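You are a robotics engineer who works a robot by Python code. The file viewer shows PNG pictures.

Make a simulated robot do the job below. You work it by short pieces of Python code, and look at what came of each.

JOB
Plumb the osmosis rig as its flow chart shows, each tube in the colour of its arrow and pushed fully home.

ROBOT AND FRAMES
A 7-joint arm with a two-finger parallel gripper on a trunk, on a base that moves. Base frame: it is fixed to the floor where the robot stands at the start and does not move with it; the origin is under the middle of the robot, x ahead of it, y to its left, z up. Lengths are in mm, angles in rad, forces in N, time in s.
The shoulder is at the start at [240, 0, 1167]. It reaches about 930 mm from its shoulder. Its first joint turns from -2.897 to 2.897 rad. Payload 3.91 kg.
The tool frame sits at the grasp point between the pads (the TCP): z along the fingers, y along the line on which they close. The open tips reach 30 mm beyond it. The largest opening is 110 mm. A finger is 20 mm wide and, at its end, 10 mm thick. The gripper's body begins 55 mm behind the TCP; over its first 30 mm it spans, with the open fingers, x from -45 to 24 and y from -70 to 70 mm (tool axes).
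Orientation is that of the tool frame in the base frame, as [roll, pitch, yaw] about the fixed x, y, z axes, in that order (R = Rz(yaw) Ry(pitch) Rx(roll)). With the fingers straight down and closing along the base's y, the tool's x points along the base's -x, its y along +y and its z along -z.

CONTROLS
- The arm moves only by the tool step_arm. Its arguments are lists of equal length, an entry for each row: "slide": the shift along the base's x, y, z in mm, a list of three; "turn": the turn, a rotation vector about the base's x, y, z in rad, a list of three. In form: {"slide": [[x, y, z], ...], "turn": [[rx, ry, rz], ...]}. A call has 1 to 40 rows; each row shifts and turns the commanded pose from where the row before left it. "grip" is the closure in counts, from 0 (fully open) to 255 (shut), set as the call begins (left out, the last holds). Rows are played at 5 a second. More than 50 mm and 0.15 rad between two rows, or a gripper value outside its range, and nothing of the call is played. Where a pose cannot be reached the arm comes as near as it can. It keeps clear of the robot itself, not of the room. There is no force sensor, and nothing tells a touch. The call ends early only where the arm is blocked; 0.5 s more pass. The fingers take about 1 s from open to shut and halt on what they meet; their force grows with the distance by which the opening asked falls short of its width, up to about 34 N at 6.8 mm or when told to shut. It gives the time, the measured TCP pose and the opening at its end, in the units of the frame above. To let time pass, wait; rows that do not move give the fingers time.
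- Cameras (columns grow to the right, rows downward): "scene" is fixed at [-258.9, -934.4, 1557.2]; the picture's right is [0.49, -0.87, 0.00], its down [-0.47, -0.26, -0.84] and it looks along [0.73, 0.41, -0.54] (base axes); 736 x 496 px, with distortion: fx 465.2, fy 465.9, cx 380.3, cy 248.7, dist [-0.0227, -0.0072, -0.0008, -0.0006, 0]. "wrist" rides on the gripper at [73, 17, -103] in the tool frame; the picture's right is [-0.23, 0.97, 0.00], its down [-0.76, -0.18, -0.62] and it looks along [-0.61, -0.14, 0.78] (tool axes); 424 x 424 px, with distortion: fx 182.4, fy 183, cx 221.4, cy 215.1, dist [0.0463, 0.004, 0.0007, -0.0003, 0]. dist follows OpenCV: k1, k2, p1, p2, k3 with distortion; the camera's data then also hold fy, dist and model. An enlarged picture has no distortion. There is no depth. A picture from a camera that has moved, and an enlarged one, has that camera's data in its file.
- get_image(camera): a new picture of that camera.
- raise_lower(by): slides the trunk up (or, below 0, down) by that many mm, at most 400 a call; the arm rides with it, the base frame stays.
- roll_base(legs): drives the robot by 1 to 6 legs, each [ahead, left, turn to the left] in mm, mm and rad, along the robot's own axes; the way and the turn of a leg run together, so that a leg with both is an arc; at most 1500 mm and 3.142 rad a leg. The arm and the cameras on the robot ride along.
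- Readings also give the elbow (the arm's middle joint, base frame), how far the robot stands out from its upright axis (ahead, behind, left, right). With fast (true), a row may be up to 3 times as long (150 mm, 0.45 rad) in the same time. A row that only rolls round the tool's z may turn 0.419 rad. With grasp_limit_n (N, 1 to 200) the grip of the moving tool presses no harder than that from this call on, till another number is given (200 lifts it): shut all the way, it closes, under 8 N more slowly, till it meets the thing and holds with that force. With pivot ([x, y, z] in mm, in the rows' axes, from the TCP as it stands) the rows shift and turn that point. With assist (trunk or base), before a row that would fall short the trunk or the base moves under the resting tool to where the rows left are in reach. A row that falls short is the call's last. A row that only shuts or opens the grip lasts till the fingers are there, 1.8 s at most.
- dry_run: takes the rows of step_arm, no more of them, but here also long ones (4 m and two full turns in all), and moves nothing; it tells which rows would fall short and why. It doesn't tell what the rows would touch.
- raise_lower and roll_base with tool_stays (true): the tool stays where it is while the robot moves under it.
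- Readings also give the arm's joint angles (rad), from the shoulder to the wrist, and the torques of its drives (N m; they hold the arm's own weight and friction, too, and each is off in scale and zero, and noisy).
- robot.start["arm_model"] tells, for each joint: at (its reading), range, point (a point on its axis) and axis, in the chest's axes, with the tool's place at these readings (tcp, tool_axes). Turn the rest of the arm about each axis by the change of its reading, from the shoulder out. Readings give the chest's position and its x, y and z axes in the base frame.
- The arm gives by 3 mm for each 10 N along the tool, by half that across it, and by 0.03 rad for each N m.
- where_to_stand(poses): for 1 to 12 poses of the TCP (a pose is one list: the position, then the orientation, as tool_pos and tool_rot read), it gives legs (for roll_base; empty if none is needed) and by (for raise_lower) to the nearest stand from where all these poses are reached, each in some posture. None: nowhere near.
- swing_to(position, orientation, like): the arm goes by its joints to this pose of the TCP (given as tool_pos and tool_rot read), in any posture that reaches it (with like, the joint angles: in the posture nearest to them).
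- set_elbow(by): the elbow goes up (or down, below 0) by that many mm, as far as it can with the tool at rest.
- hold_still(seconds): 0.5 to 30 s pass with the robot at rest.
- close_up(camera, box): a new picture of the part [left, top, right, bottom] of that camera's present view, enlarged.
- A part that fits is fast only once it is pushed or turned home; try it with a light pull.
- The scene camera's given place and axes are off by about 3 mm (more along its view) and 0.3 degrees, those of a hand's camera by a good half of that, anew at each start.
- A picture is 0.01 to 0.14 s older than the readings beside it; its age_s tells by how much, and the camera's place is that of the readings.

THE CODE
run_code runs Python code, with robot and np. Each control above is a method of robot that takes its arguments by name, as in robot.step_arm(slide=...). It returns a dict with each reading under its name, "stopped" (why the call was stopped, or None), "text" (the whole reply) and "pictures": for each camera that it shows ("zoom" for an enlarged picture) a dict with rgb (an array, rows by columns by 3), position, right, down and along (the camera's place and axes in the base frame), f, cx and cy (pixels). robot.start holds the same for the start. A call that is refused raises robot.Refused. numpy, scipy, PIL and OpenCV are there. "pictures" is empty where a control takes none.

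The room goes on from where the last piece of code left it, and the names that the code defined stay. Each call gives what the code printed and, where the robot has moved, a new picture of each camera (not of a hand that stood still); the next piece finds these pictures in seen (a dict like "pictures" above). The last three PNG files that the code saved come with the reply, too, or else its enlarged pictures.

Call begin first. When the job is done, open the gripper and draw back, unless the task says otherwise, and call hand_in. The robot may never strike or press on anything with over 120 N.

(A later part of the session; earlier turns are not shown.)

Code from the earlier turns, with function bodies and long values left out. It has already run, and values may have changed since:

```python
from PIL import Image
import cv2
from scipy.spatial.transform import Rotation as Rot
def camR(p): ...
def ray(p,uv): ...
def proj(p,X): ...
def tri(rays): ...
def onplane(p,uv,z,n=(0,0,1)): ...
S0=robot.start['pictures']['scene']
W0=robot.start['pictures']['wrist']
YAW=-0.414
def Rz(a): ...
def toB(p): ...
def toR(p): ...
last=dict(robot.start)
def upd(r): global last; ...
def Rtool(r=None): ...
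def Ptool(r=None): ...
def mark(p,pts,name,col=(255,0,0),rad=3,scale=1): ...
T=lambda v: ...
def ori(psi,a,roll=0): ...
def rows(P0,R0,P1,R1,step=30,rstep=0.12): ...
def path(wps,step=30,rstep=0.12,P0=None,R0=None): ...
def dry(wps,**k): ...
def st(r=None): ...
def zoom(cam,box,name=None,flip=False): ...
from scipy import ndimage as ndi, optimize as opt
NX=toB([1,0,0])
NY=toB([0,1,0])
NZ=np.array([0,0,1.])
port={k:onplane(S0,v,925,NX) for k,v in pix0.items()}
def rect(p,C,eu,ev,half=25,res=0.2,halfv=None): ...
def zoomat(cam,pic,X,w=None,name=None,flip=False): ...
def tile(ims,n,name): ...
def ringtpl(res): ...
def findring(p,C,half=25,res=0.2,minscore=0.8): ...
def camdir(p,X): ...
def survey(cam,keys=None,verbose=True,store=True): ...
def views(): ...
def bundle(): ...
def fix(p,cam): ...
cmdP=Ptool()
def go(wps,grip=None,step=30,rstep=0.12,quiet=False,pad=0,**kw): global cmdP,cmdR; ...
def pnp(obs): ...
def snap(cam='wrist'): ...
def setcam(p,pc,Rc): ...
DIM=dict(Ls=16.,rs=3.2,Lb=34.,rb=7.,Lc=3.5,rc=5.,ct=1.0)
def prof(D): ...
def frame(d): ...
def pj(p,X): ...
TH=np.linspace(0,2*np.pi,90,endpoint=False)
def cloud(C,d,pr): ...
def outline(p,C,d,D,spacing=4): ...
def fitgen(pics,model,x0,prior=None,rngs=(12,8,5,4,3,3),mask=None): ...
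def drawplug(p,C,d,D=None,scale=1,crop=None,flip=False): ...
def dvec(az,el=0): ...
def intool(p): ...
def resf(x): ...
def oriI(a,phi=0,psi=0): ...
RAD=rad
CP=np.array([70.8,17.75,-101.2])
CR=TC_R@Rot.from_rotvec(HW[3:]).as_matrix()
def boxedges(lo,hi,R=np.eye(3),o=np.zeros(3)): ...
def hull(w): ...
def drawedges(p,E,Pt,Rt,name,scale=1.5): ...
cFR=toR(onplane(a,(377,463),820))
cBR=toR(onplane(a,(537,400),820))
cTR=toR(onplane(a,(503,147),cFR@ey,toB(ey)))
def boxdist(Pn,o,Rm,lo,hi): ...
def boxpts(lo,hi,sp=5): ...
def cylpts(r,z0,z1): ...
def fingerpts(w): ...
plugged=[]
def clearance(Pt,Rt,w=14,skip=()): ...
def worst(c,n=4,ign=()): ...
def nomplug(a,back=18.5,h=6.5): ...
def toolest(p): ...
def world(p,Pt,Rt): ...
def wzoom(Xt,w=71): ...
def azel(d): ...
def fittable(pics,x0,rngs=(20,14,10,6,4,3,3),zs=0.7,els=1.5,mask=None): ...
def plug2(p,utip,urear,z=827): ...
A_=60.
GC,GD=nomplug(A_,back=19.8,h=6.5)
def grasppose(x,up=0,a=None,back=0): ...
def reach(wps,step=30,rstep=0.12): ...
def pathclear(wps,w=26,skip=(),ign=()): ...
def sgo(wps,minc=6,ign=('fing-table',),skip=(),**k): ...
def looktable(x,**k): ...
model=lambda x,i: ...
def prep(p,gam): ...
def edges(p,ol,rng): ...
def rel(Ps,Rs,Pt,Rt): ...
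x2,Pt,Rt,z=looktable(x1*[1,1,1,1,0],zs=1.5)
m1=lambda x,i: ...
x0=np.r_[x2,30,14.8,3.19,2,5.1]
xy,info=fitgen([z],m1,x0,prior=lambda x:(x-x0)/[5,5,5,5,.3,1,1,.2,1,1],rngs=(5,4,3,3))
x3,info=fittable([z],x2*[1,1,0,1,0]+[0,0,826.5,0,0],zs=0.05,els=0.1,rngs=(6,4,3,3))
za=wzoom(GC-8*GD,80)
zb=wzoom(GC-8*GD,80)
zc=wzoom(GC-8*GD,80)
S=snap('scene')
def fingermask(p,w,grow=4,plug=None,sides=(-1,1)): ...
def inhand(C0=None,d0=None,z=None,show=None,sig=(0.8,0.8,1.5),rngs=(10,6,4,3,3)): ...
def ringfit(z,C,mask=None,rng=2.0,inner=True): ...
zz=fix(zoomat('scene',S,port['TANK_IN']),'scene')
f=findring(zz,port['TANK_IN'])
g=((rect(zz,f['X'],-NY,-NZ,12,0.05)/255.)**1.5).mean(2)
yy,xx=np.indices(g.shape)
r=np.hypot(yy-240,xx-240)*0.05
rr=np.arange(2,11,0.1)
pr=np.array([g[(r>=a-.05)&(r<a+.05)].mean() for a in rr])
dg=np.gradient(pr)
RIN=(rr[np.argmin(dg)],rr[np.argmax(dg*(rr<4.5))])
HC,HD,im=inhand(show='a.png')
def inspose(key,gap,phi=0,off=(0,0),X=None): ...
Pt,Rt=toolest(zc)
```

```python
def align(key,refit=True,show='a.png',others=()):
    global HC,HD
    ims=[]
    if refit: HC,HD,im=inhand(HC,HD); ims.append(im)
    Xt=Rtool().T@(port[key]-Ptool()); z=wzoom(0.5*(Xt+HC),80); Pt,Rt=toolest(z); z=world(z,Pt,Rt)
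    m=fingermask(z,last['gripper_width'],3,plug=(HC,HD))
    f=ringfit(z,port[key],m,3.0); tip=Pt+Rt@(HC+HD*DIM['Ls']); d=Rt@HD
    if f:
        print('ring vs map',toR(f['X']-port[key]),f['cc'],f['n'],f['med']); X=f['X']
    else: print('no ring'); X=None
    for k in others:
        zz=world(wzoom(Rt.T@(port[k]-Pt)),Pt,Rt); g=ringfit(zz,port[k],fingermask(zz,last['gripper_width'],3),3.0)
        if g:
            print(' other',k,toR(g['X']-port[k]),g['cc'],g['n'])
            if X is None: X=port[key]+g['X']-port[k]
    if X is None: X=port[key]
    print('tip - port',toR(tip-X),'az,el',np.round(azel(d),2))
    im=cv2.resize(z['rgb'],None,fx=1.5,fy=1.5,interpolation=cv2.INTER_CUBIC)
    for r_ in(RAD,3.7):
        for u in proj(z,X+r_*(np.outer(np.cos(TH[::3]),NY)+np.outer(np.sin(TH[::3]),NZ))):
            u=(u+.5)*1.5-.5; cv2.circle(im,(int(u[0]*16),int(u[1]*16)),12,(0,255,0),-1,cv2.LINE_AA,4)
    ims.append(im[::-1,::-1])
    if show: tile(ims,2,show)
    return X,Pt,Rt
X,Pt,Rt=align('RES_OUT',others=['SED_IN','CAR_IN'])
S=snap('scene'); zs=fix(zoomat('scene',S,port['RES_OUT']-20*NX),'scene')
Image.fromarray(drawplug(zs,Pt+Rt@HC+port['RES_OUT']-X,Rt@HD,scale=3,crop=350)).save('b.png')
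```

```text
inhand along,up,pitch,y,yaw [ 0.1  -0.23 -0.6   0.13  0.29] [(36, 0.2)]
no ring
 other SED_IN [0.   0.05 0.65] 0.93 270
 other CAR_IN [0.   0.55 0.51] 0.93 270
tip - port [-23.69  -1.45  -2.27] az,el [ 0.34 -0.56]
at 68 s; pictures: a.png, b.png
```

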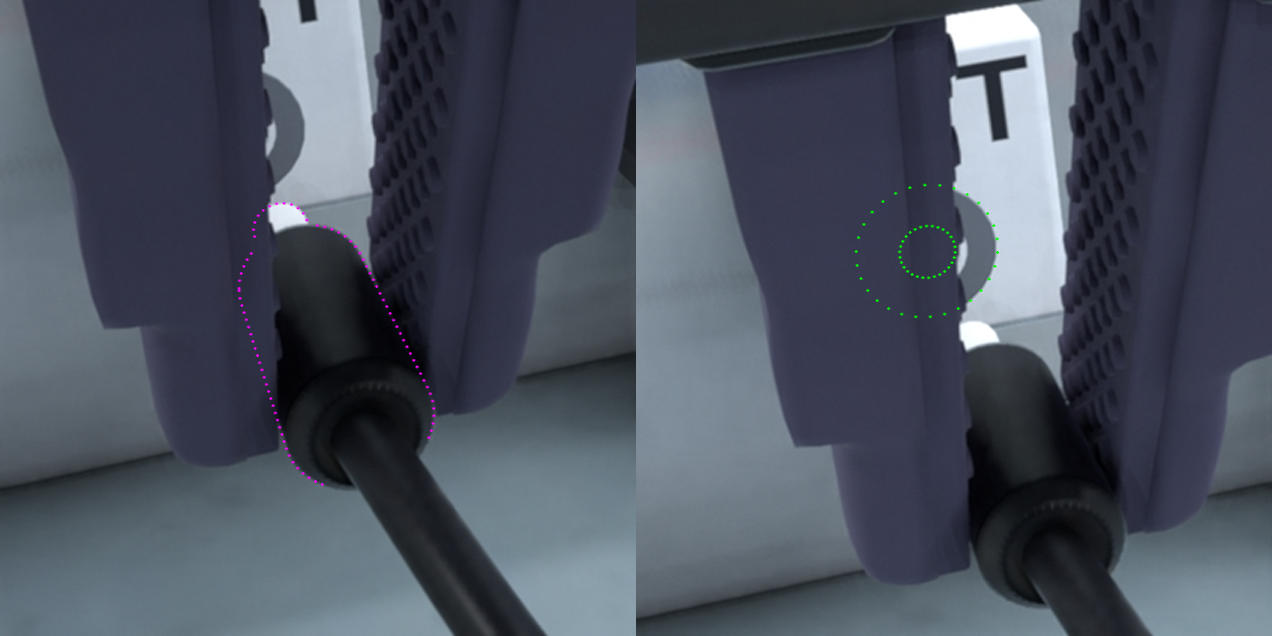

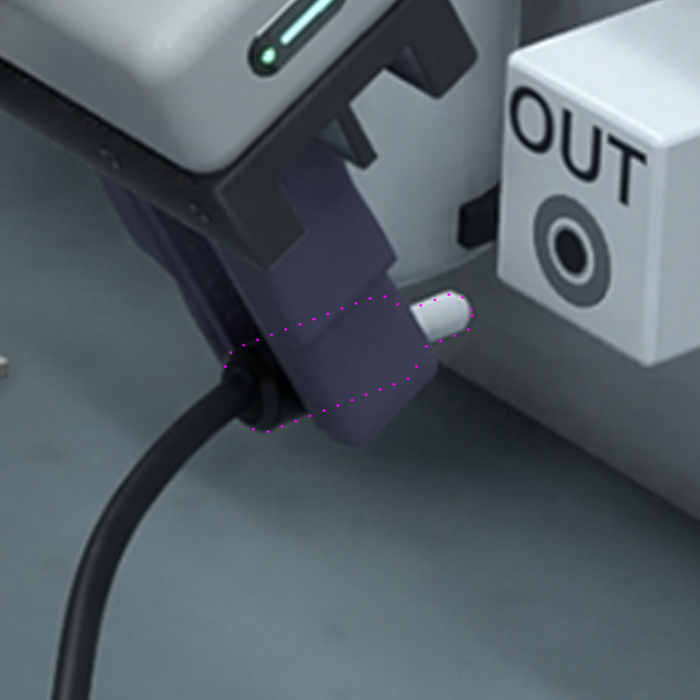

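```python
def locate(key=None,maxn=4,held=True,verbose=True):
    """tool pose from the rings that the wrist camera sees"""
    z=wzoom(HC); Pt,Rt=toolest(z); Wn=world(W0,Pt,Rt); obs=[]
    cand=[]
    for k,Xp in port.items():
        if k in plugged: continue
        if camdir(Wn,Xp)[2]<0.62: continue
        u=proj(Wn,Xp)
        if not(14<u[0]<410 and 14<u[1]<410) or u[1]>262-(u[0]-70)*0.143-4: continue
        cand.append((np.linalg.norm(Xp-(port[key] if key else Pt)),k))
    for _,k in sorted(cand):
        if len(obs)>=maxn: break
        dist=np.linalg.norm(port[k]-Wn['position'])
        zz=world(wzoom(Rt.T@(port[k]-Pt),max(71,40/dist*182)),Pt,Rt)
        g=ringfit(zz,port[k],fingermask(zz,last['gripper_width'],3,plug=(HC,HD) if held else None),2.8)
        if g and g['cc']>0.75 and g['n']>=60 and g['med']<0.2: obs.append((k,camdir(zz,g['X']),g['n'],toR(g['X']-port[k])[1:]))
    def res(x):
        R_=Rot.from_rotvec(x[3:]/1000).as_matrix()@Rt; pc=Pt+x[:3]+R_@CP; out=[]
        for k,dv,n,_ in obs:
            c=(port[k]-pc)@(R_@CR); dist=np.linalg.norm(c); out+=list((c-dv*dist)/(0.12*np.sqrt(270/n)))
        return np.r_[out,x[:3]/0.6,x[3:]/1.5]
    s=opt.least_squares(res,np.zeros(6),loss='soft_l1',f_scale=2)
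    if verbose: print('locate',[(k,n,list(np.round(o,1))) for k,_,n,o in obs].__repr__().replace('np.float64',''),'shift',toR(s.x[:3]),toR(s.x[3:]))
    return Pt+s.x[:3],Rot.from_rotvec(s.x[3:]/1000).as_matrix()@Rt
def state(key,show='a.png',scene=True,refit=True):
    global HC,HD
    if refit: HC,HD,_=inhand(HC,HD,sig=(0.4,0.4,0.7))
    Pt,Rt=locate(key); tip=Pt+Rt@(HC+HD*DIM['Ls'])
    print('  tip - port',toR(tip-port[key]),'az,el',np.round(azel(Rt@HD),2),'w',last['gripper_width'],'tq',last['joint torques'])
    if show: showstate(key,Pt,Rt,show,scene)
    return Pt,Rt
def ringdots(im,z,X,scale,rs=None):
    for r_ in rs or (RAD,):
        for u in proj(z,X+r_*(np.outer(np.cos(TH[::3]),NY)+np.outer(np.sin(TH[::3]),NZ))):
            u=(u+.5)*scale-.5; cv2.circle(im,(int(u[0]*16),int(u[1]*16)),10,(0,255,0),-1,cv2.LINE_AA,4)
def showstate(key,Pt,Rt,show,scene=True):
    z=world(wzoom(HC-4*HD,80),Pt,Rt); im=np.ascontiguousarray(drawplug(z,Pt+Rt@HC,Rt@HD,scale=1.4)); ringdots(im,z,port[key],1.4); ims=[im[::-1,::-1]]
    if scene: ims.append(scenecrop(port[key]-12*NX,(Pt+Rt@HC,Rt@HD) if scene==2 else None))
    tile(ims,2,show)
def scenecrop(X,plug=None,half=100,scale=3):
    zs=fix(zoomat('scene',S0,X),'scene')
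    im=drawplug(zs,*plug,scale=scale) if plug else cv2.resize(zs['rgb'],None,fx=scale,fy=scale,interpolation=cv2.INTER_CUBIC)
    c=(proj(zs,X)*scale).astype(int); h=int(half*scale); H,W=im.shape[:2]; c=np.clip(c,h,[W-h,H-h])
    return im[c[1]-h:c[1]+h,c[0]-h:c[0]+h]
Pt,Rt=state('RES_OUT',show=None)
go([rel(*inspose('RES_OUT',3),Pt,Rt)],step=10,pad=1,quiet=True)
Pt,Rt=state('RES_OUT',show='a.png')
go([rel(*inspose('RES_OUT',-5),Pt,Rt)],step=2,pad=1,quiet=True)
Pt,Rt=state('RES_OUT',show='b.png',refit=False)
```

```text
inhand along,up,pitch,y,yaw [ 0.01 -0.    0.01  0.01  0.02] [(36, 0.2)]
locate [('CAR_IN', 270, [(0.6), (0.5)]), ('SED_IN', 270, [(0.1), (0.6)]), ('WASTE', 270, [(0.7), (0.5)])] shift [-0.38 -0.27 -0.35] [-0.31  0.23  0.12]
  tip - port [-24.07  -1.66  -1.98] az,el [ 0.36 -0.56] w 12.3 tq [0.1, 17.66, -9.69, -1.15, 0.26, -0.56, 0.08]
inhand along,up,pitch,y,yaw [ 0.07 -0.18 -0.09 -0.03  0.09] [(36, 0.36)]
locate [('RES_OUT', 60, [(0.1), (0.7)]), ('CAR_IN', 270, [(0.3), (0.7)]), ('SED_IN', 270, [(0.2), (0.6)]), ('WASTE', 270, [(0.7), (0.8)])] shift [-0.12 -0.16 -0.58] [ 0.12  0.16 -0.73]
  tip - port [-2.96  0.64 -0.39] az,el [ 0.51 -0.19] w 12.3 tq [0.52, 18.26, -9.14, -1.5, 0.22, -0.51, 0.06]
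locate [('CAR_IN', 270, [(1.3), (1.0)]), ('SED_IN', 270, [(-0.0), (0.8)]), ('WASTE', 270, [(2.2), (1.2)])] shift [-0.91 -0.48 -0.33] [ 0.49  0.26 -0.81]
  tip - port [ 3.79 -0.21 -0.43] az,el [0.01 0.  ] w 12.3 tq [0.57, 19.39, -10.79, -2.26, 0.57, -0.84, 0.07]
at 72 s; pictures: scene, wrist, a.png, b.png
```

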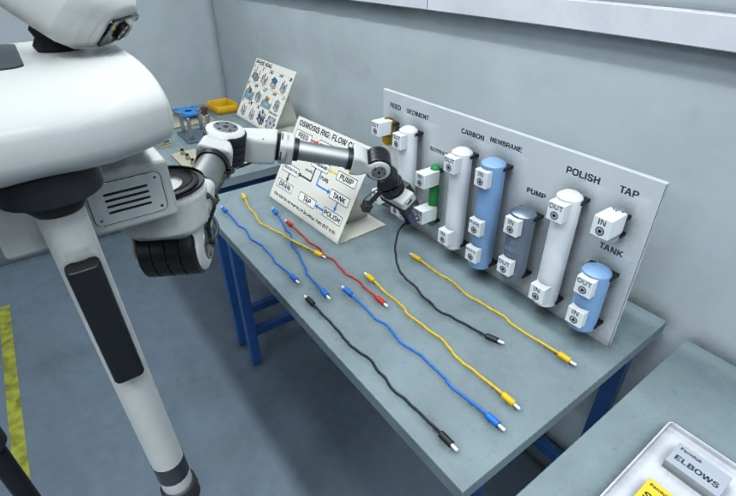

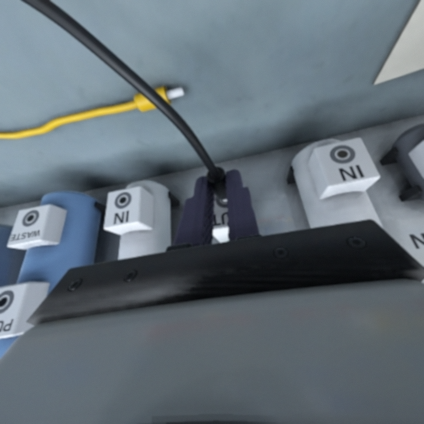

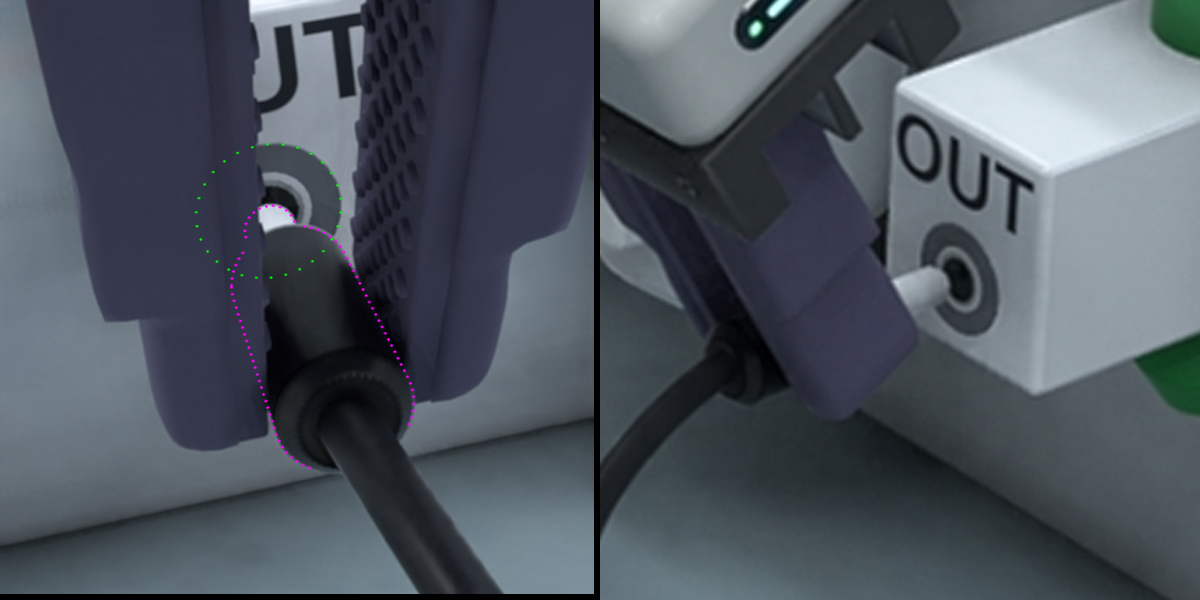

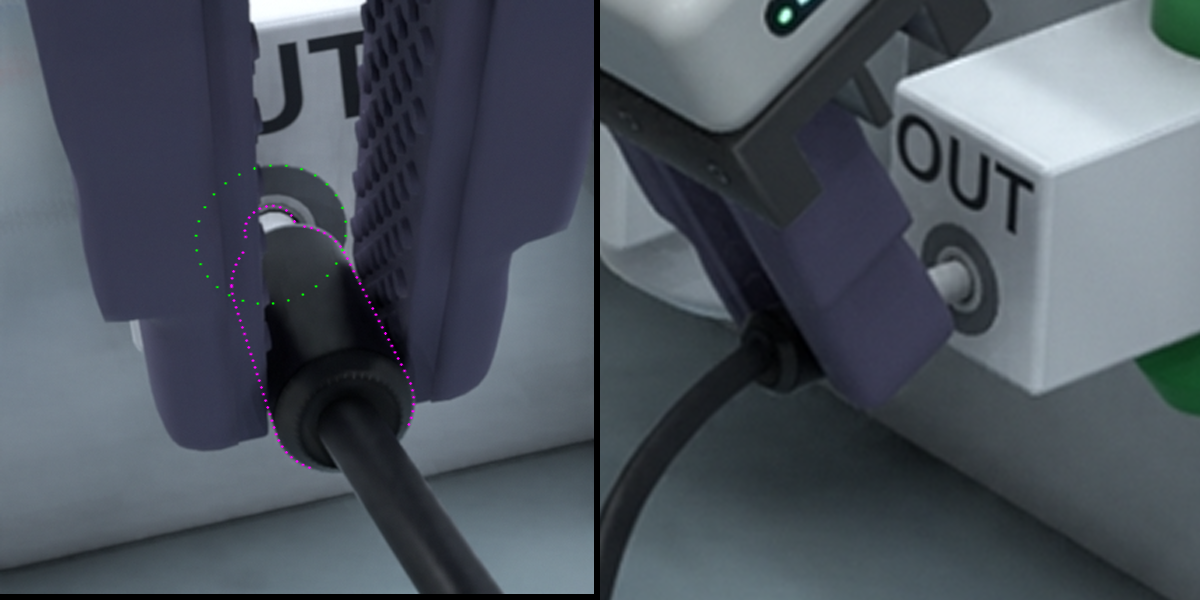

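```python
go([(cmdP-NX*30,None)],step=6,quiet=True)
PHI=87
p1,R1=inspose('DRAIN_IN',45,0,off=(-190,70)); p2,R2=inspose('DRAIN_IN',35,45,off=(-170,60)); p3,R3=inspose('DRAIN_IN',22,PHI,off=(-130,25)); p4,R4=inspose('DRAIN_IN',14,PHI,off=(-70,3)); p5,R5=inspose('DRAIN_IN',12,PHI); p6,R6=inspose('DRAIN_IN',-16,PHI)
wp=[(p1,R1),(p2,R2),(p3,R3),(p4,R4),(p5,R5),(p6,R6)]
print(reach(wp),pathclear(wp,14,ign=['fing-rig']))
sgo(wp[:3],step=20,rstep=0.1,pad=1)
```

```text
True [('body-chart', 11.0), ('body-rig', 13.1), ('cam-chart', 15.9), ('fing-strut', 24.7)]
clear [('fing-rig', 41.4), ('body-rig', 50.9), ('body-table', 51.4), ('wrist-table', 54.9)]
t=78.4 tcp(rig) [867.26 -42.73 924.6 ] psi 13.61 a 1.96 w 12.3 q [-0.56  1.76  2.49  1.58  2.62  1.7   2.19] elb [ 572.45  -80.52 1207.6 ]
   dev [ 0.71 -1.8  -0.99] rot mrad [ 6.19 -9.61 -1.61]
at 78 s; pictures: scene, wrist
```

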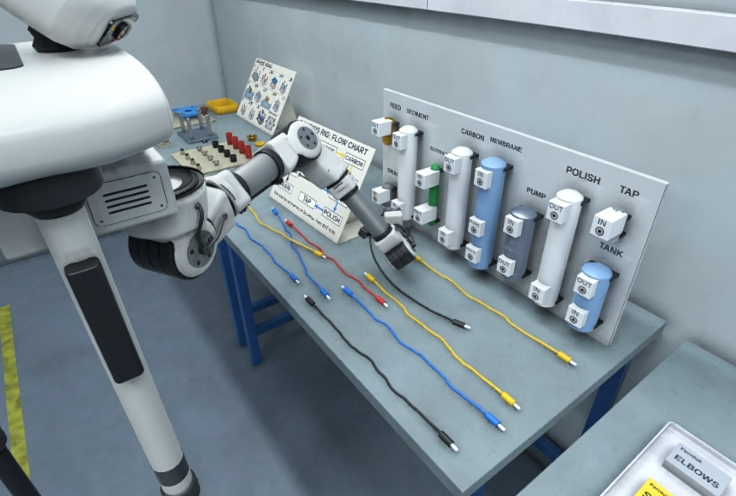

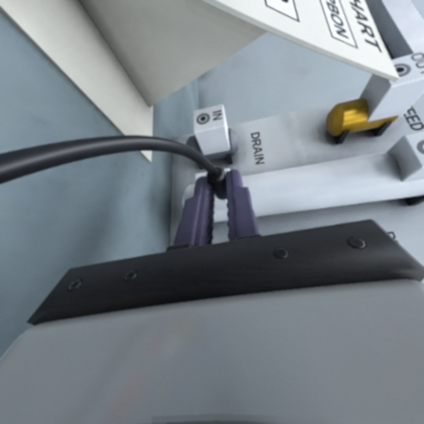

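```python
HC,HD,im=inhand(HC,HD,show='b.png')
Pt,Rt=locate('DRAIN_IN')
W=world(snap(),Pt,Rt)
z1=world(zoom('wrist',[353,40,424,111]),Pt,Rt); z2=world(zoom('wrist',[110,100,181,171]),Pt,Rt); z3=world(zoom('wrist',[170,0,424,254]),Pt,Rt)
def dots(z,pts,scale=1.3):
    im=cv2.resize(z['rgb'],None,fx=scale,fy=scale)
    for u in proj(z,np.array(pts)):
        u=(u+.5)*scale-.5; cv2.circle(im,(int(u[0]*16),int(u[1]*16)),24,(255,0,0),-1,cv2.LINE_AA,4)
    return im
pts=[toB(cFR+(cTR-cFR)*t) for t in np.linspace(0.25,1,16)]+[toB(cBR)]
tile([dots(q,pts) for q in(z1,z2,z3)],3,'a.png')
```

```text
inhand along,up,pitch,y,yaw [-0.34  0.33  0.33  0.16  0.44] [(37, 0.3)]
locate [('DRAIN_IN', 270, [(0.5), (1.1)])] shift [ 0.12 -0.26 -0.96] [-0.78  0.28 -0.22]
at 79 s; pictures: b.png, a.png
```

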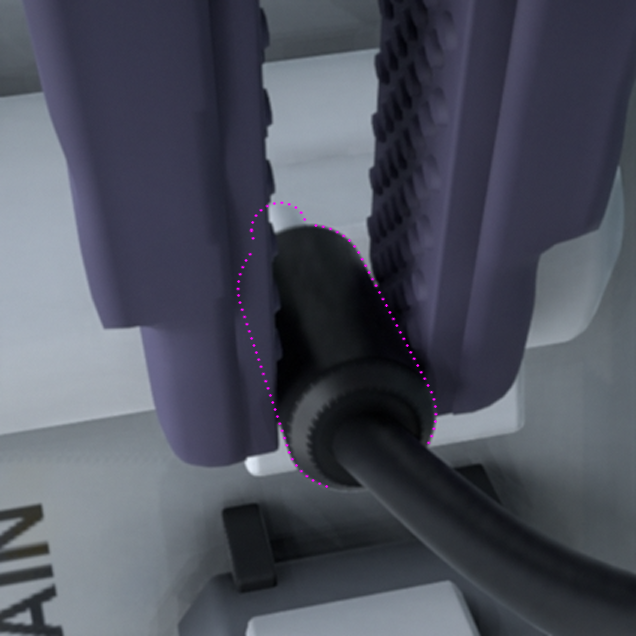

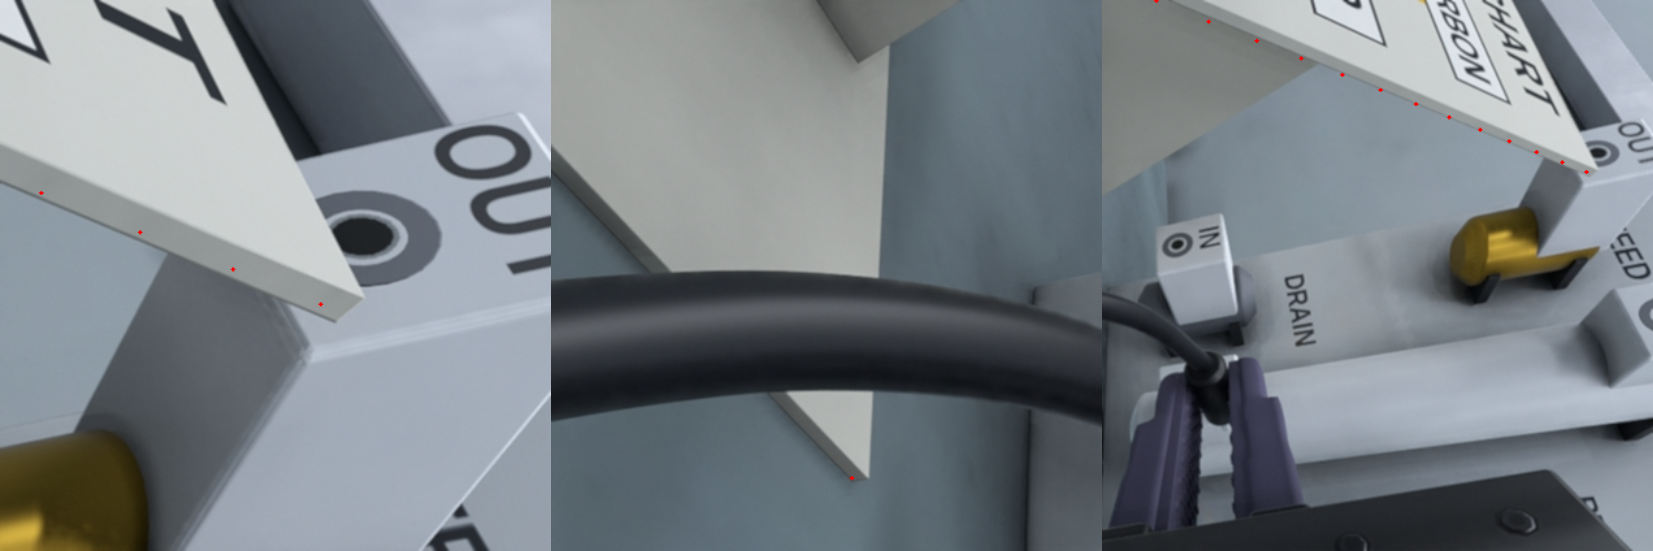

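```python
sgo([rel(*inspose('DRAIN_IN',13,PHI,off=(-80,3)),Pt,Rt),rel(*inspose('DRAIN_IN',11,PHI,off=(-40,0)),Pt,Rt)],step=10,pad=1)
Pt,Rt=state('DRAIN_IN')
```

```text
clear [('body-table', 29.4), ('fing-rig', 29.8), ('wrist-table', 34.5), ('body-rig', 41.3)]
t=81.4 tcp(rig) [878.26  50.79 900.9 ] psi -8.39 a 2.76 w 12.3 q [-0.64  1.73  2.57  1.44  2.69  1.5   2.19] elb [ 561.62  -50.65 1189.3 ]
   dev [ 0.39 -0.01 -1.72] rot mrad [ 5.84 -6.28 -0.93]
inhand along,up,pitch,y,yaw [-0.05 -0.07 -0.07  0.04  0.01] [(36, 0.53)]
locate [('DRAIN_IN', 79, [(0.8), (1.1)])] shift [ 0.25 -0.52 -0.96] [-0.3   0.24 -0.24]
  tip - port [-10.36 -38.9   -1.01] az,el [ 0.1  -0.09] w 12.3 tq [-0.08, 21.81, -4.14, -3.92, 0.73, 1.0, 0.07]
at 82 s; pictures: scene, wrist, a.png
```

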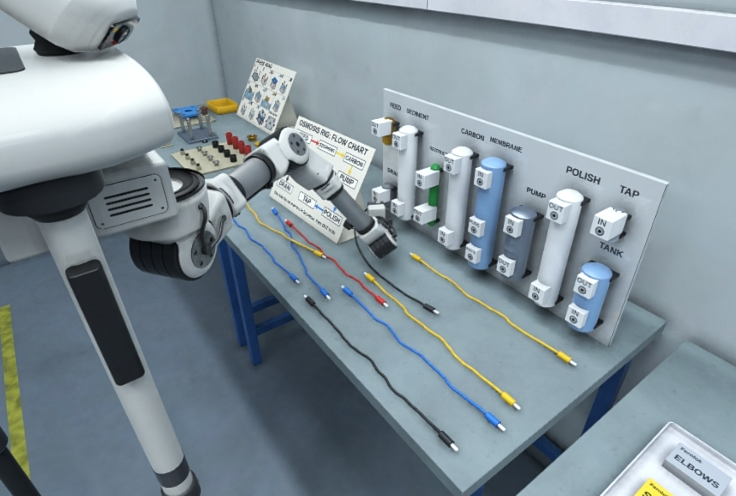

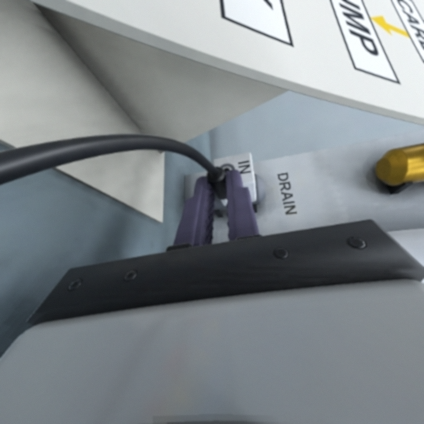

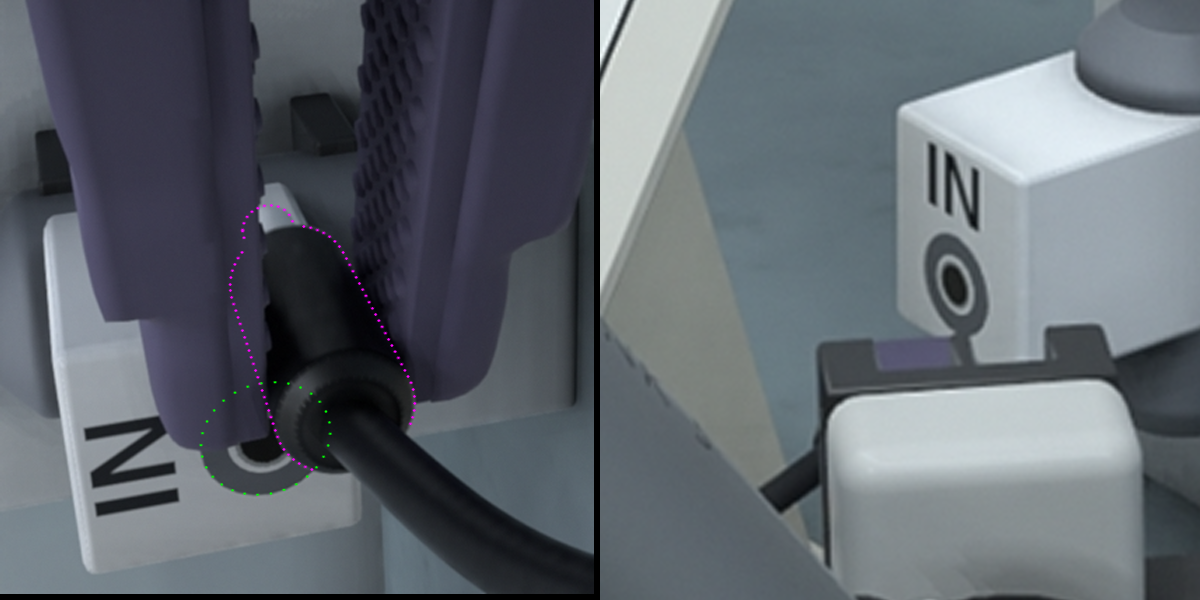

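```python
sgo([rel(*inspose('DRAIN_IN',7,PHI,off=(-20,0)),Pt,Rt),rel(*inspose('DRAIN_IN',4,PHI),Pt,Rt)],step=6,pad=1)
Pt,Rt=state('DRAIN_IN')
```

```text
clear [('body-chart', 10.7), ('fing-rig', 21.6), ('fing-strut', 24.3), ('body-table', 29.4)]
t=83.7 tcp(rig) [884.52  89.26 901.3 ] psi -8.39 a 2.76 w 12.3 q [-0.69  1.73  2.57  1.38  2.72  1.42  2.22] elb [ 551.79  -40.45 1180.8 ]
   dev [ 0.32 -0.51 -2.29] rot mrad [ 6.85 -4.66  0.74]
inhand along,up,pitch,y,yaw [-0.01 -0.13 -0.06 -0.09 -0.16] [(38, 0.23)]
locate [] shift [0. 0. 0.] [0. 0. 0.]
  tip - port [-4.06 -0.38  0.57] az,el [ 0.17 -0.23] w 12.3 tq [0.05, 21.86, -4.0, -3.97, 0.78, 0.94, 0.04]
at 84 s; pictures: scene, wrist, a.png
```

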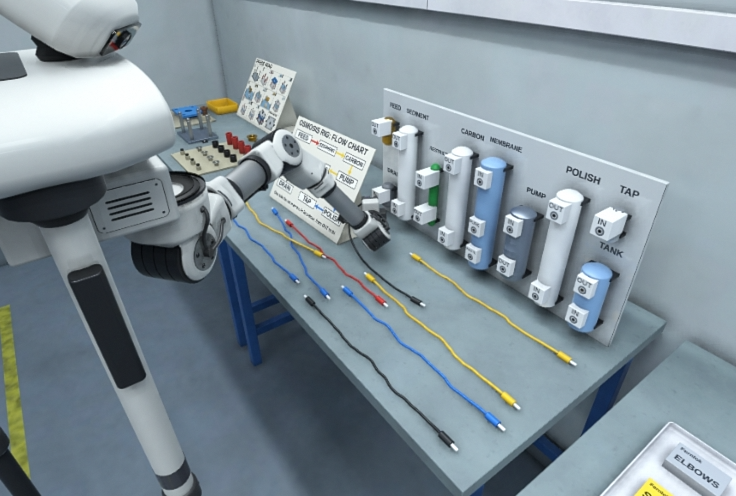

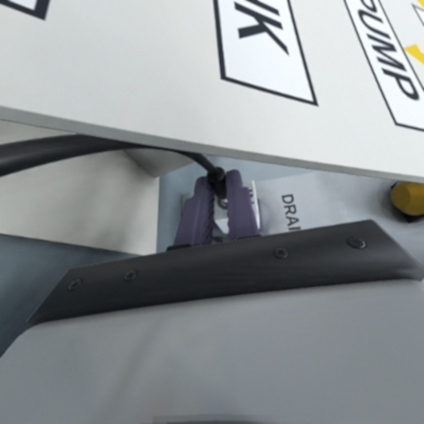

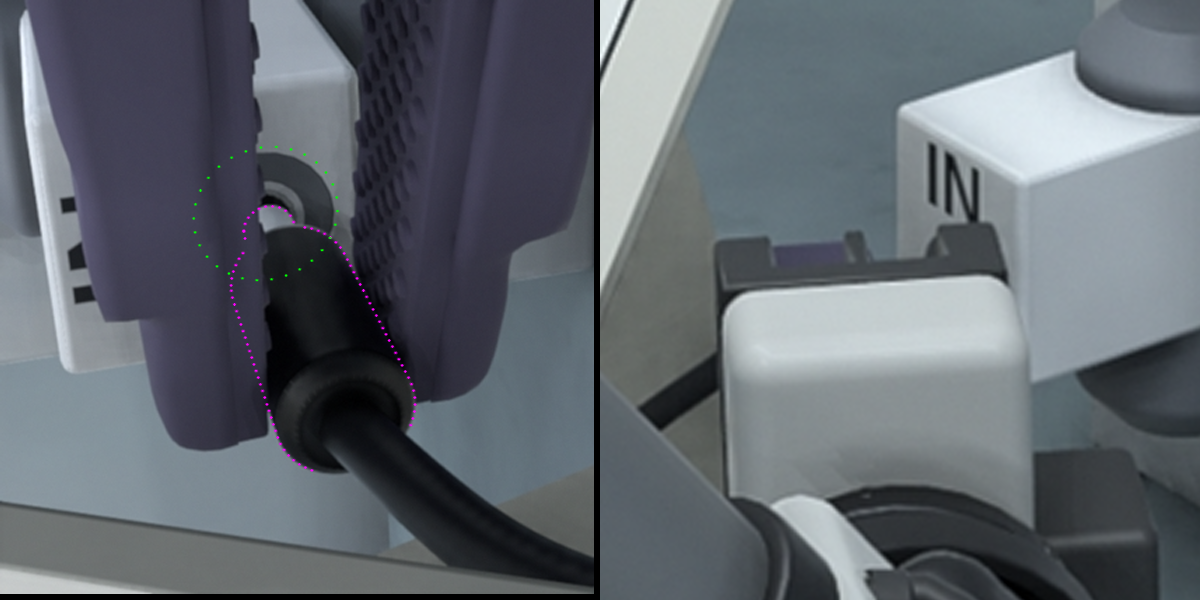

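```python
def locate(key=None,maxn=4,held=True,verbose=True):
    z=wzoom(HC); Pt,Rt=toolest(z); Wn=world(W0,Pt,Rt); obs=[]
    cand=[]
    for k,Xp in port.items():
        if k in plugged: continue
        if camdir(Wn,Xp)[2]<0.62: continue
        u=proj(Wn,Xp)
        if not(14<u[0]<410 and 14<u[1]<410) or u[1]>262-(u[0]-70)*0.143-4: continue
        cand.append((np.linalg.norm(Xp-(port[key] if key else Pt)),k))
    for _,k in sorted(cand):
        if len(obs)>=maxn: break
        dist=np.linalg.norm(port[k]-Wn['position'])
        zz=world(wzoom(Rt.T@(port[k]-Pt),max(71,40/dist*182)),Pt,Rt)
        g=ringfit(zz,port[k],fingermask(zz,last['gripper_width'],2,plug=(HC,HD) if held else None),2.4)
        if g and g['cc']>0.7 and g['n']>=(28 if k==key else 80) and g['med']<0.2: obs.append((k,camdir(zz,g['X']),g['n'],toR(g['X']-port[k])[1:]))
        elif k==key and verbose: print('  own ring rejected',g and (g['cc'],g['n'],g['med']))
    def res(x):
        R_=Rot.from_rotvec(x[3:]/1000).as_matrix()@Rt; pc=Pt+x[:3]+R_@CP; out=[]
        for k,dv,n,_ in obs:
            c=(port[k]-pc)@(R_@CR); dist=np.linalg.norm(c); out+=list((c-dv*dist)/(0.12*np.sqrt(270/n) if k!=key else 0.15*(100/n)**.5))
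        return np.r_[out,x[:3]/0.6,x[3:]/1.5]
    s=opt.least_squares(res,np.zeros(6),loss='soft_l1',f_scale=2)
    if verbose: print('  locate',' '.join('%s(%d: %.1f %.1f)'%(k,n,*o) for k,_,n,o in obs),'shift',toR(s.x[:3]))
    locate.n=len(obs)
    return Pt+s.x[:3],Rot.from_rotvec(s.x[3:]/1000).as_matrix()@Rt
Pt,Rt=state('DRAIN_IN',refit=False)
if locate.n:
    go([rel(*inspose('DRAIN_IN',2,PHI),Pt,Rt),rel(*inspose('DRAIN_IN',-6,PHI),Pt,Rt)],step=2,pad=1,quiet=True)
    Pt,Rt=state('DRAIN_IN',show='b.png',refit=False)
```

```text
locate DRAIN_IN(47: 0.7 0.5) shift [ 0.19 -0.51 -0.44]
  tip - port [-3.87 -0.9   0.06] az,el [ 0.16 -0.24] w 12.3 tq [0.05, 21.86, -4.0, -3.97, 0.78, 0.94, 0.04]
  locate DRAIN_IN(31: 0.8 0.7) shift [ 0.2  -0.57 -0.62]
  tip - port [4.21 0.4  0.04] az,el [-0.06 -0.27] w 12.3 tq [1.19, 22.21, -4.62, -5.13, 1.07, 0.38, 0.13]
at 86 s; pictures: scene, wrist, a.png, b.png
```

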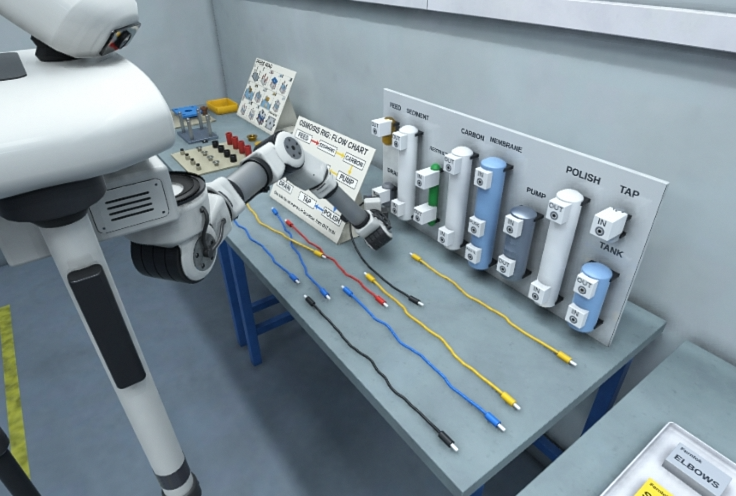

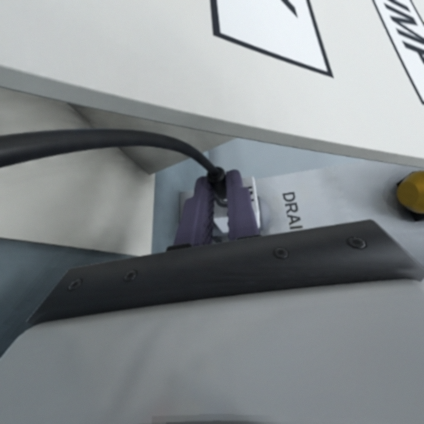

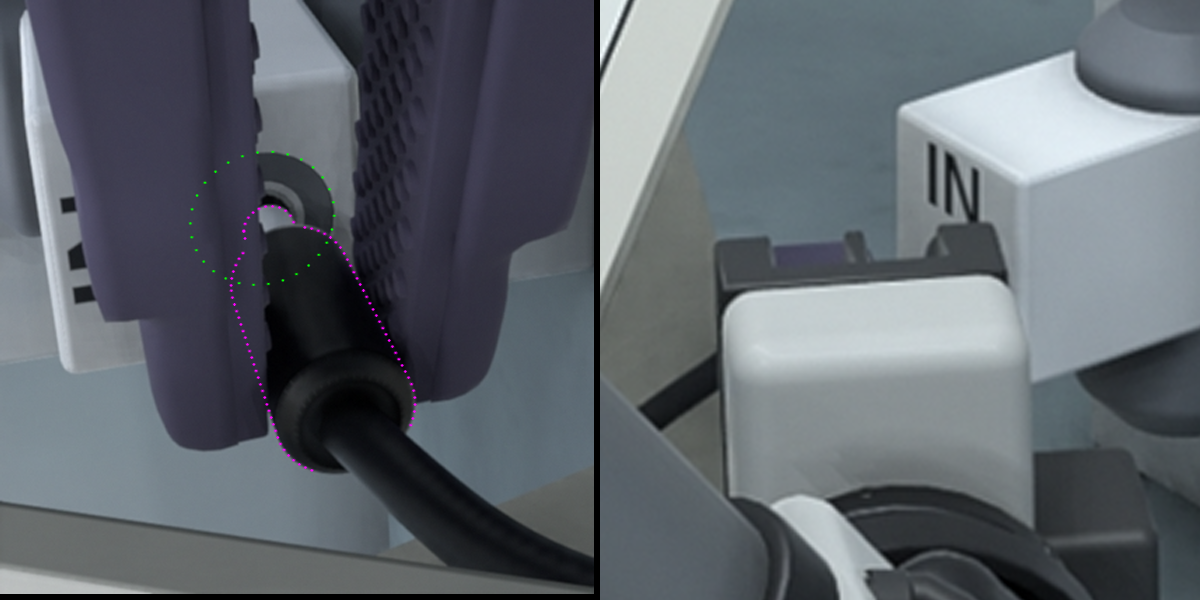

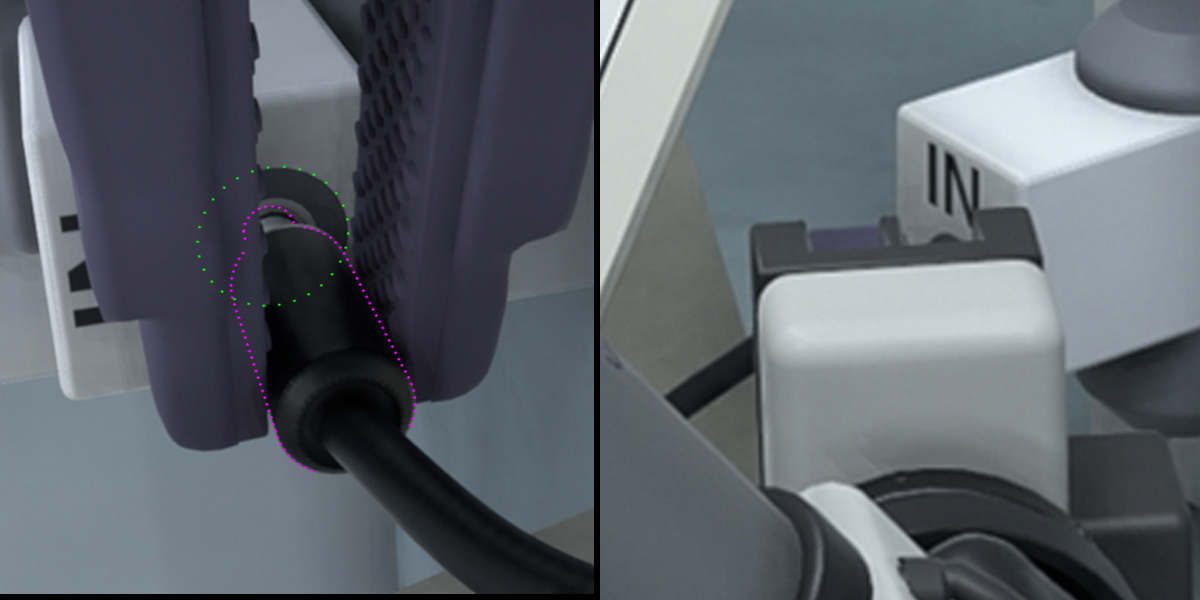

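```python
AM=robot.start['arm_model']
def fk(q):
    Rm=np.eye(3);t=np.zeros(3);pts=[];axs=[]
    for i in range(7):
        a=np.array(AM['axis'][i]);p_=np.array(AM['point'][i]); a=a/np.linalg.norm(a)
        pts.append(Rm@p_+t);axs.append(Rm@a)
        Ri=Rot.from_rotvec(a*(q[i]-AM['at'][i])).as_matrix()
        t=Rm@(p_-Ri@p_)+t; Rm=Rm@Ri
    return np.array(pts),np.array(axs),Rm@np.array(AM['tcp'])+t,Rm@np.array(AM['tool_axes']).T
def force(tq0):
    pts,axs,tcp,Rt_=fk(last['joint angles']); c=tcp+Rt_@HC
    J=np.cross(axs,(c-pts)/1000)
    F=np.linalg.lstsq(J,np.array(last['joint torques'])-tq0,rcond=None)[0]
    return toR(np.array(last['chest axes']).T@F) if abs(np.array(last['chest axes'])[0][1]-np.sin(YAW))<0.1 else F
print(toR(np.array(last['chest position'])+np.array(last['chest axes']).T@fk(last['joint angles'])[2]),toR(Ptool()))
tq0=np.array([0.05,21.86,-4.0,-3.97,0.78,0.94,0.04])
print('F',force(tq0))
ims=[]
for i in range(4):
    go([(cmdP+NX*3,None)],step=1.5,pad=1,quiet=True)
    HC,HD,im=inhand(HC,HD,sig=(1,.7,1.5)); ims.append(im[100:560,100:560])
    z=wzoom(HC);Pt,Rt=toolest(z)
    print(i,'tip-port',toR(Pt+Rt@(HC+HD*DIM['Ls'])-port['DRAIN_IN']),'dev',toR(Ptool()-cmdP),'F',force(tq0),last['gripper_width'])
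tile(ims,4,'a.png')
```

```text
[893.47  90.56 900.72] [892.77  89.61 901.3 ]
F [ 6.02  1.86 -1.33]
inhand along,up,pitch,y,yaw [-0.29  0.08 -0.47 -0.22 -0.58] [(37, 0.47)]
0 tip-port [ 7.33  0.92 -0.27] dev [-0.35 -0.03 -2.98] F [ 5.57  1.61 -0.97] 12.3
inhand along,up,pitch,y,yaw [-0.09  0.25  0.36  0.1   0.17] [(33, 0.18)]
1 tip-port [8.37 0.81 0.2 ] dev [-2.21 -1.39 -1.68] F [5.95 0.8  0.1 ] 12.3
inhand along,up,pitch,y,yaw [-0.05  0.28  0.52  0.16  0.32] [(36, 0.13)]
2 tip-port [10.07  0.45  0.74] dev [-3.2  -1.49 -1.38] F [10.86  1.03 -0.58] 12.3
inhand along,up,pitch,y,yaw [0.06 0.02 0.19 0.07 0.19] [(31, 0.07)]
3 tip-port [13.27 -0.68  0.62] dev [-2.91 -2.01 -2.38] F [12.69  2.79 -1.01] 12.3
at 89 s; pictures: scene, wrist, a.png
```

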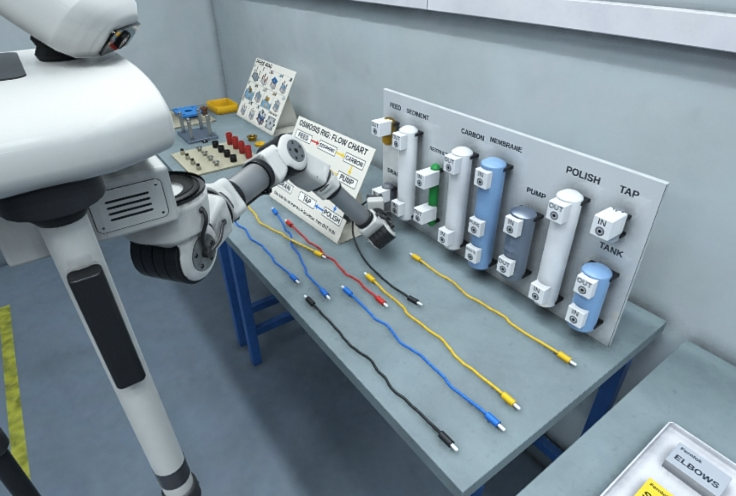

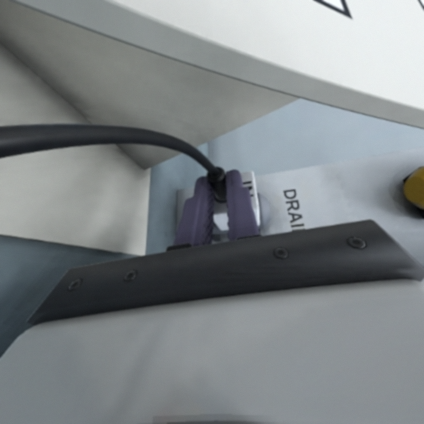

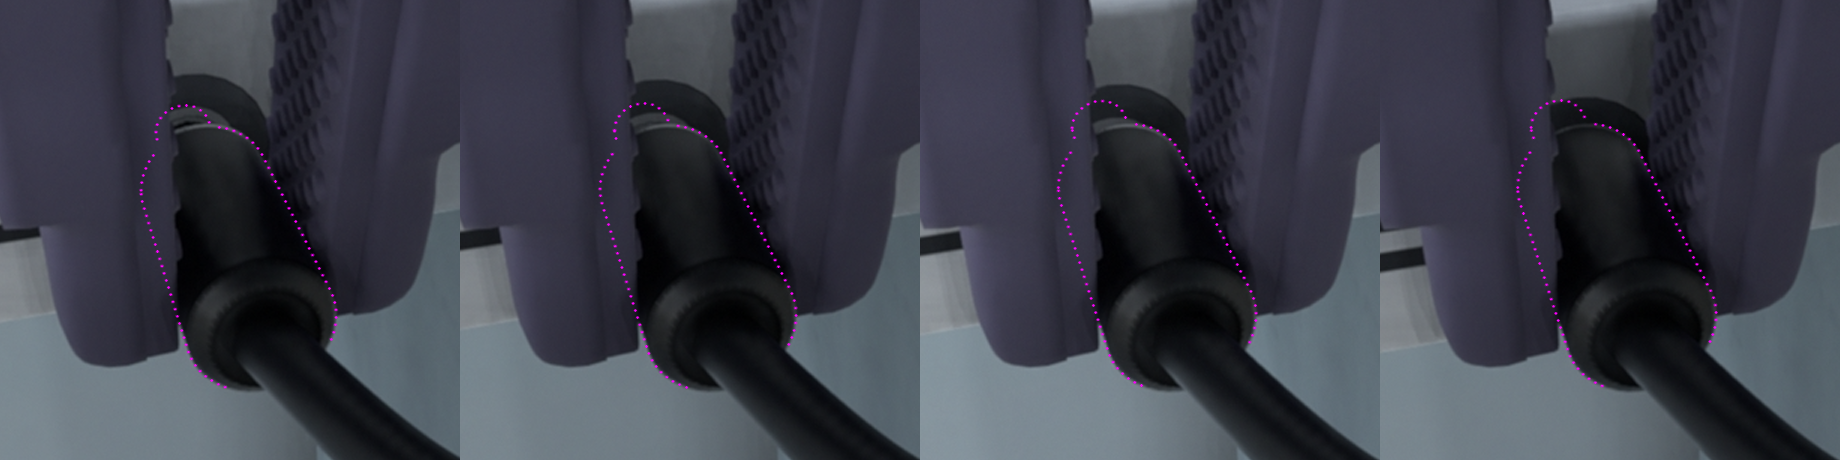

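```python
ims=[]
for i in range(3):
    go([(cmdP+NX*2,None)],step=1,pad=1,quiet=True)
    C_,D_,im=inhand(HC,HD,sig=(1,.7,1.5)); ims.append(im[100:560,100:560])
    z=wzoom(HC);Pt,Rt=toolest(z); F=force(tq0)
    print(i,'tip-port',toR(Pt+Rt@(C_+D_*DIM['Ls'])-port['DRAIN_IN']),'dev',toR(Ptool()-cmdP),'F',F,last['gripper_width'])
    if F[0]>24: break
tile(ims,4,'a.png')
```

```text
inhand along,up,pitch,y,yaw [-0.23 -0.12 -0.69 -0.02 -0.11] [(23, 0.11)]
0 tip-port [14.59 -0.51 -0.99] dev [-3.86 -2.42 -3.08] F [15.35  3.27 -0.35] 12.3
inhand along,up,pitch,y,yaw [0.01 0.02 0.09 0.01 0.03] [(23, 0.05)]
1 tip-port [15.11 -0.66 -0.13] dev [-5.69 -2.56 -3.18] F [16.89  2.7  -0.17] 12.3
inhand along,up,pitch,y,yaw [-0.02 -0.   -0.03  0.01  0.02] [(25, 0.08)]
2 tip-port [14.74  0.   -0.33] dev [-7.69 -2.56 -3.18] F [22.34  4.77 -1.32] 12.3
at 91 s; pictures: scene, wrist, a.png
```

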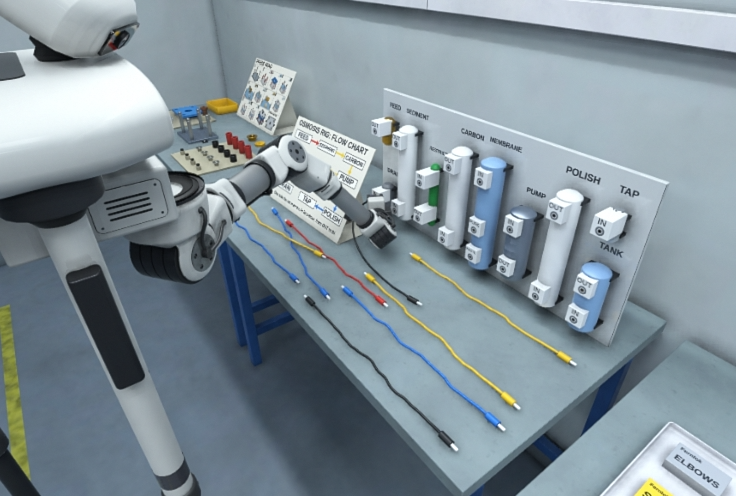

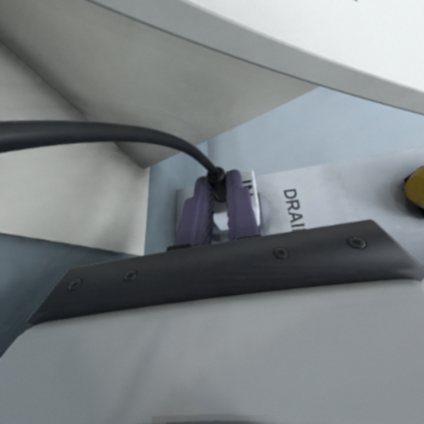

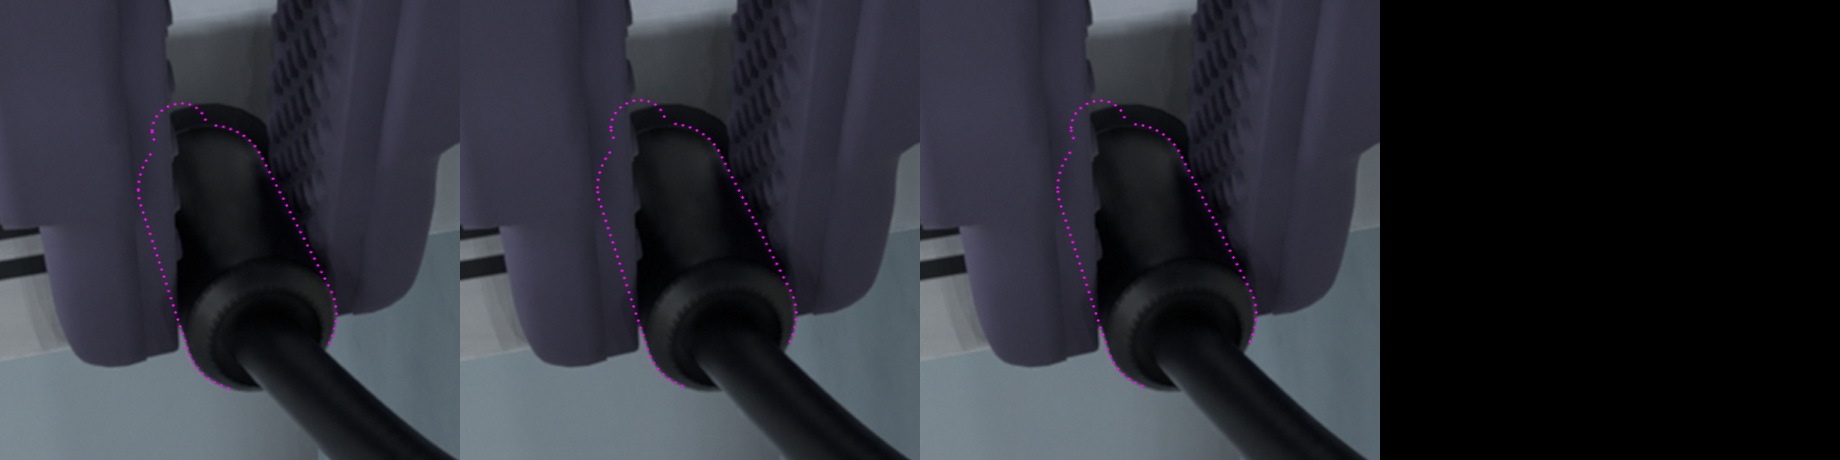

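```python
def depth(key):
    z=wzoom(HC);Pt,Rt=toolest(z); return toR(Pt+Rt@(HC+HD*DIM['Ls'])-port[key]),z
go([(cmdP+NX*2,None)],step=1,pad=1,quiet=True); d,za=depth('DRAIN_IN'); print(d,force(tq0),toR(Ptool()-cmdP))
go([(cmdP-NX*10,None)],step=2.5,pad=1,quiet=True); d,zb=depth('DRAIN_IN'); print(d,force(tq0),toR(Ptool()-cmdP))
go([(cmdP-NX*3,None)],step=1.5,pad=1,quiet=True); d,zc=depth('DRAIN_IN'); print(d,force(tq0),toR(Ptool()-cmdP))
go([(cmdP+NX*3,None)],step=1.5,pad=1,quiet=True); d,zd=depth('DRAIN_IN'); print(d,force(tq0),toR(Ptool()-cmdP))
tile([np.clip(q['rgb'][::-1,::-1]*1.8,0,255).astype('u1') for q in(za,zb,zc,zd)],4,'a.png')
```

```text
[14.7  -0.45  0.35] [27.98  5.63 -1.9 ] [-9.52 -2.71 -3.18]
[15.13 -0.69  0.45] [ 5.11  1.26 -0.06] [ 0.1  -2.33 -3.18]
[14.73 -0.37  0.24] [-4.34 -0.8   0.75] [ 3.28 -1.49 -2.48]
[14.71 -0.38  0.01] [ 2.04  0.67 -0.05] [ 0.45 -1.63 -2.48]
at 95 s; pictures: scene, wrist, a.png
```

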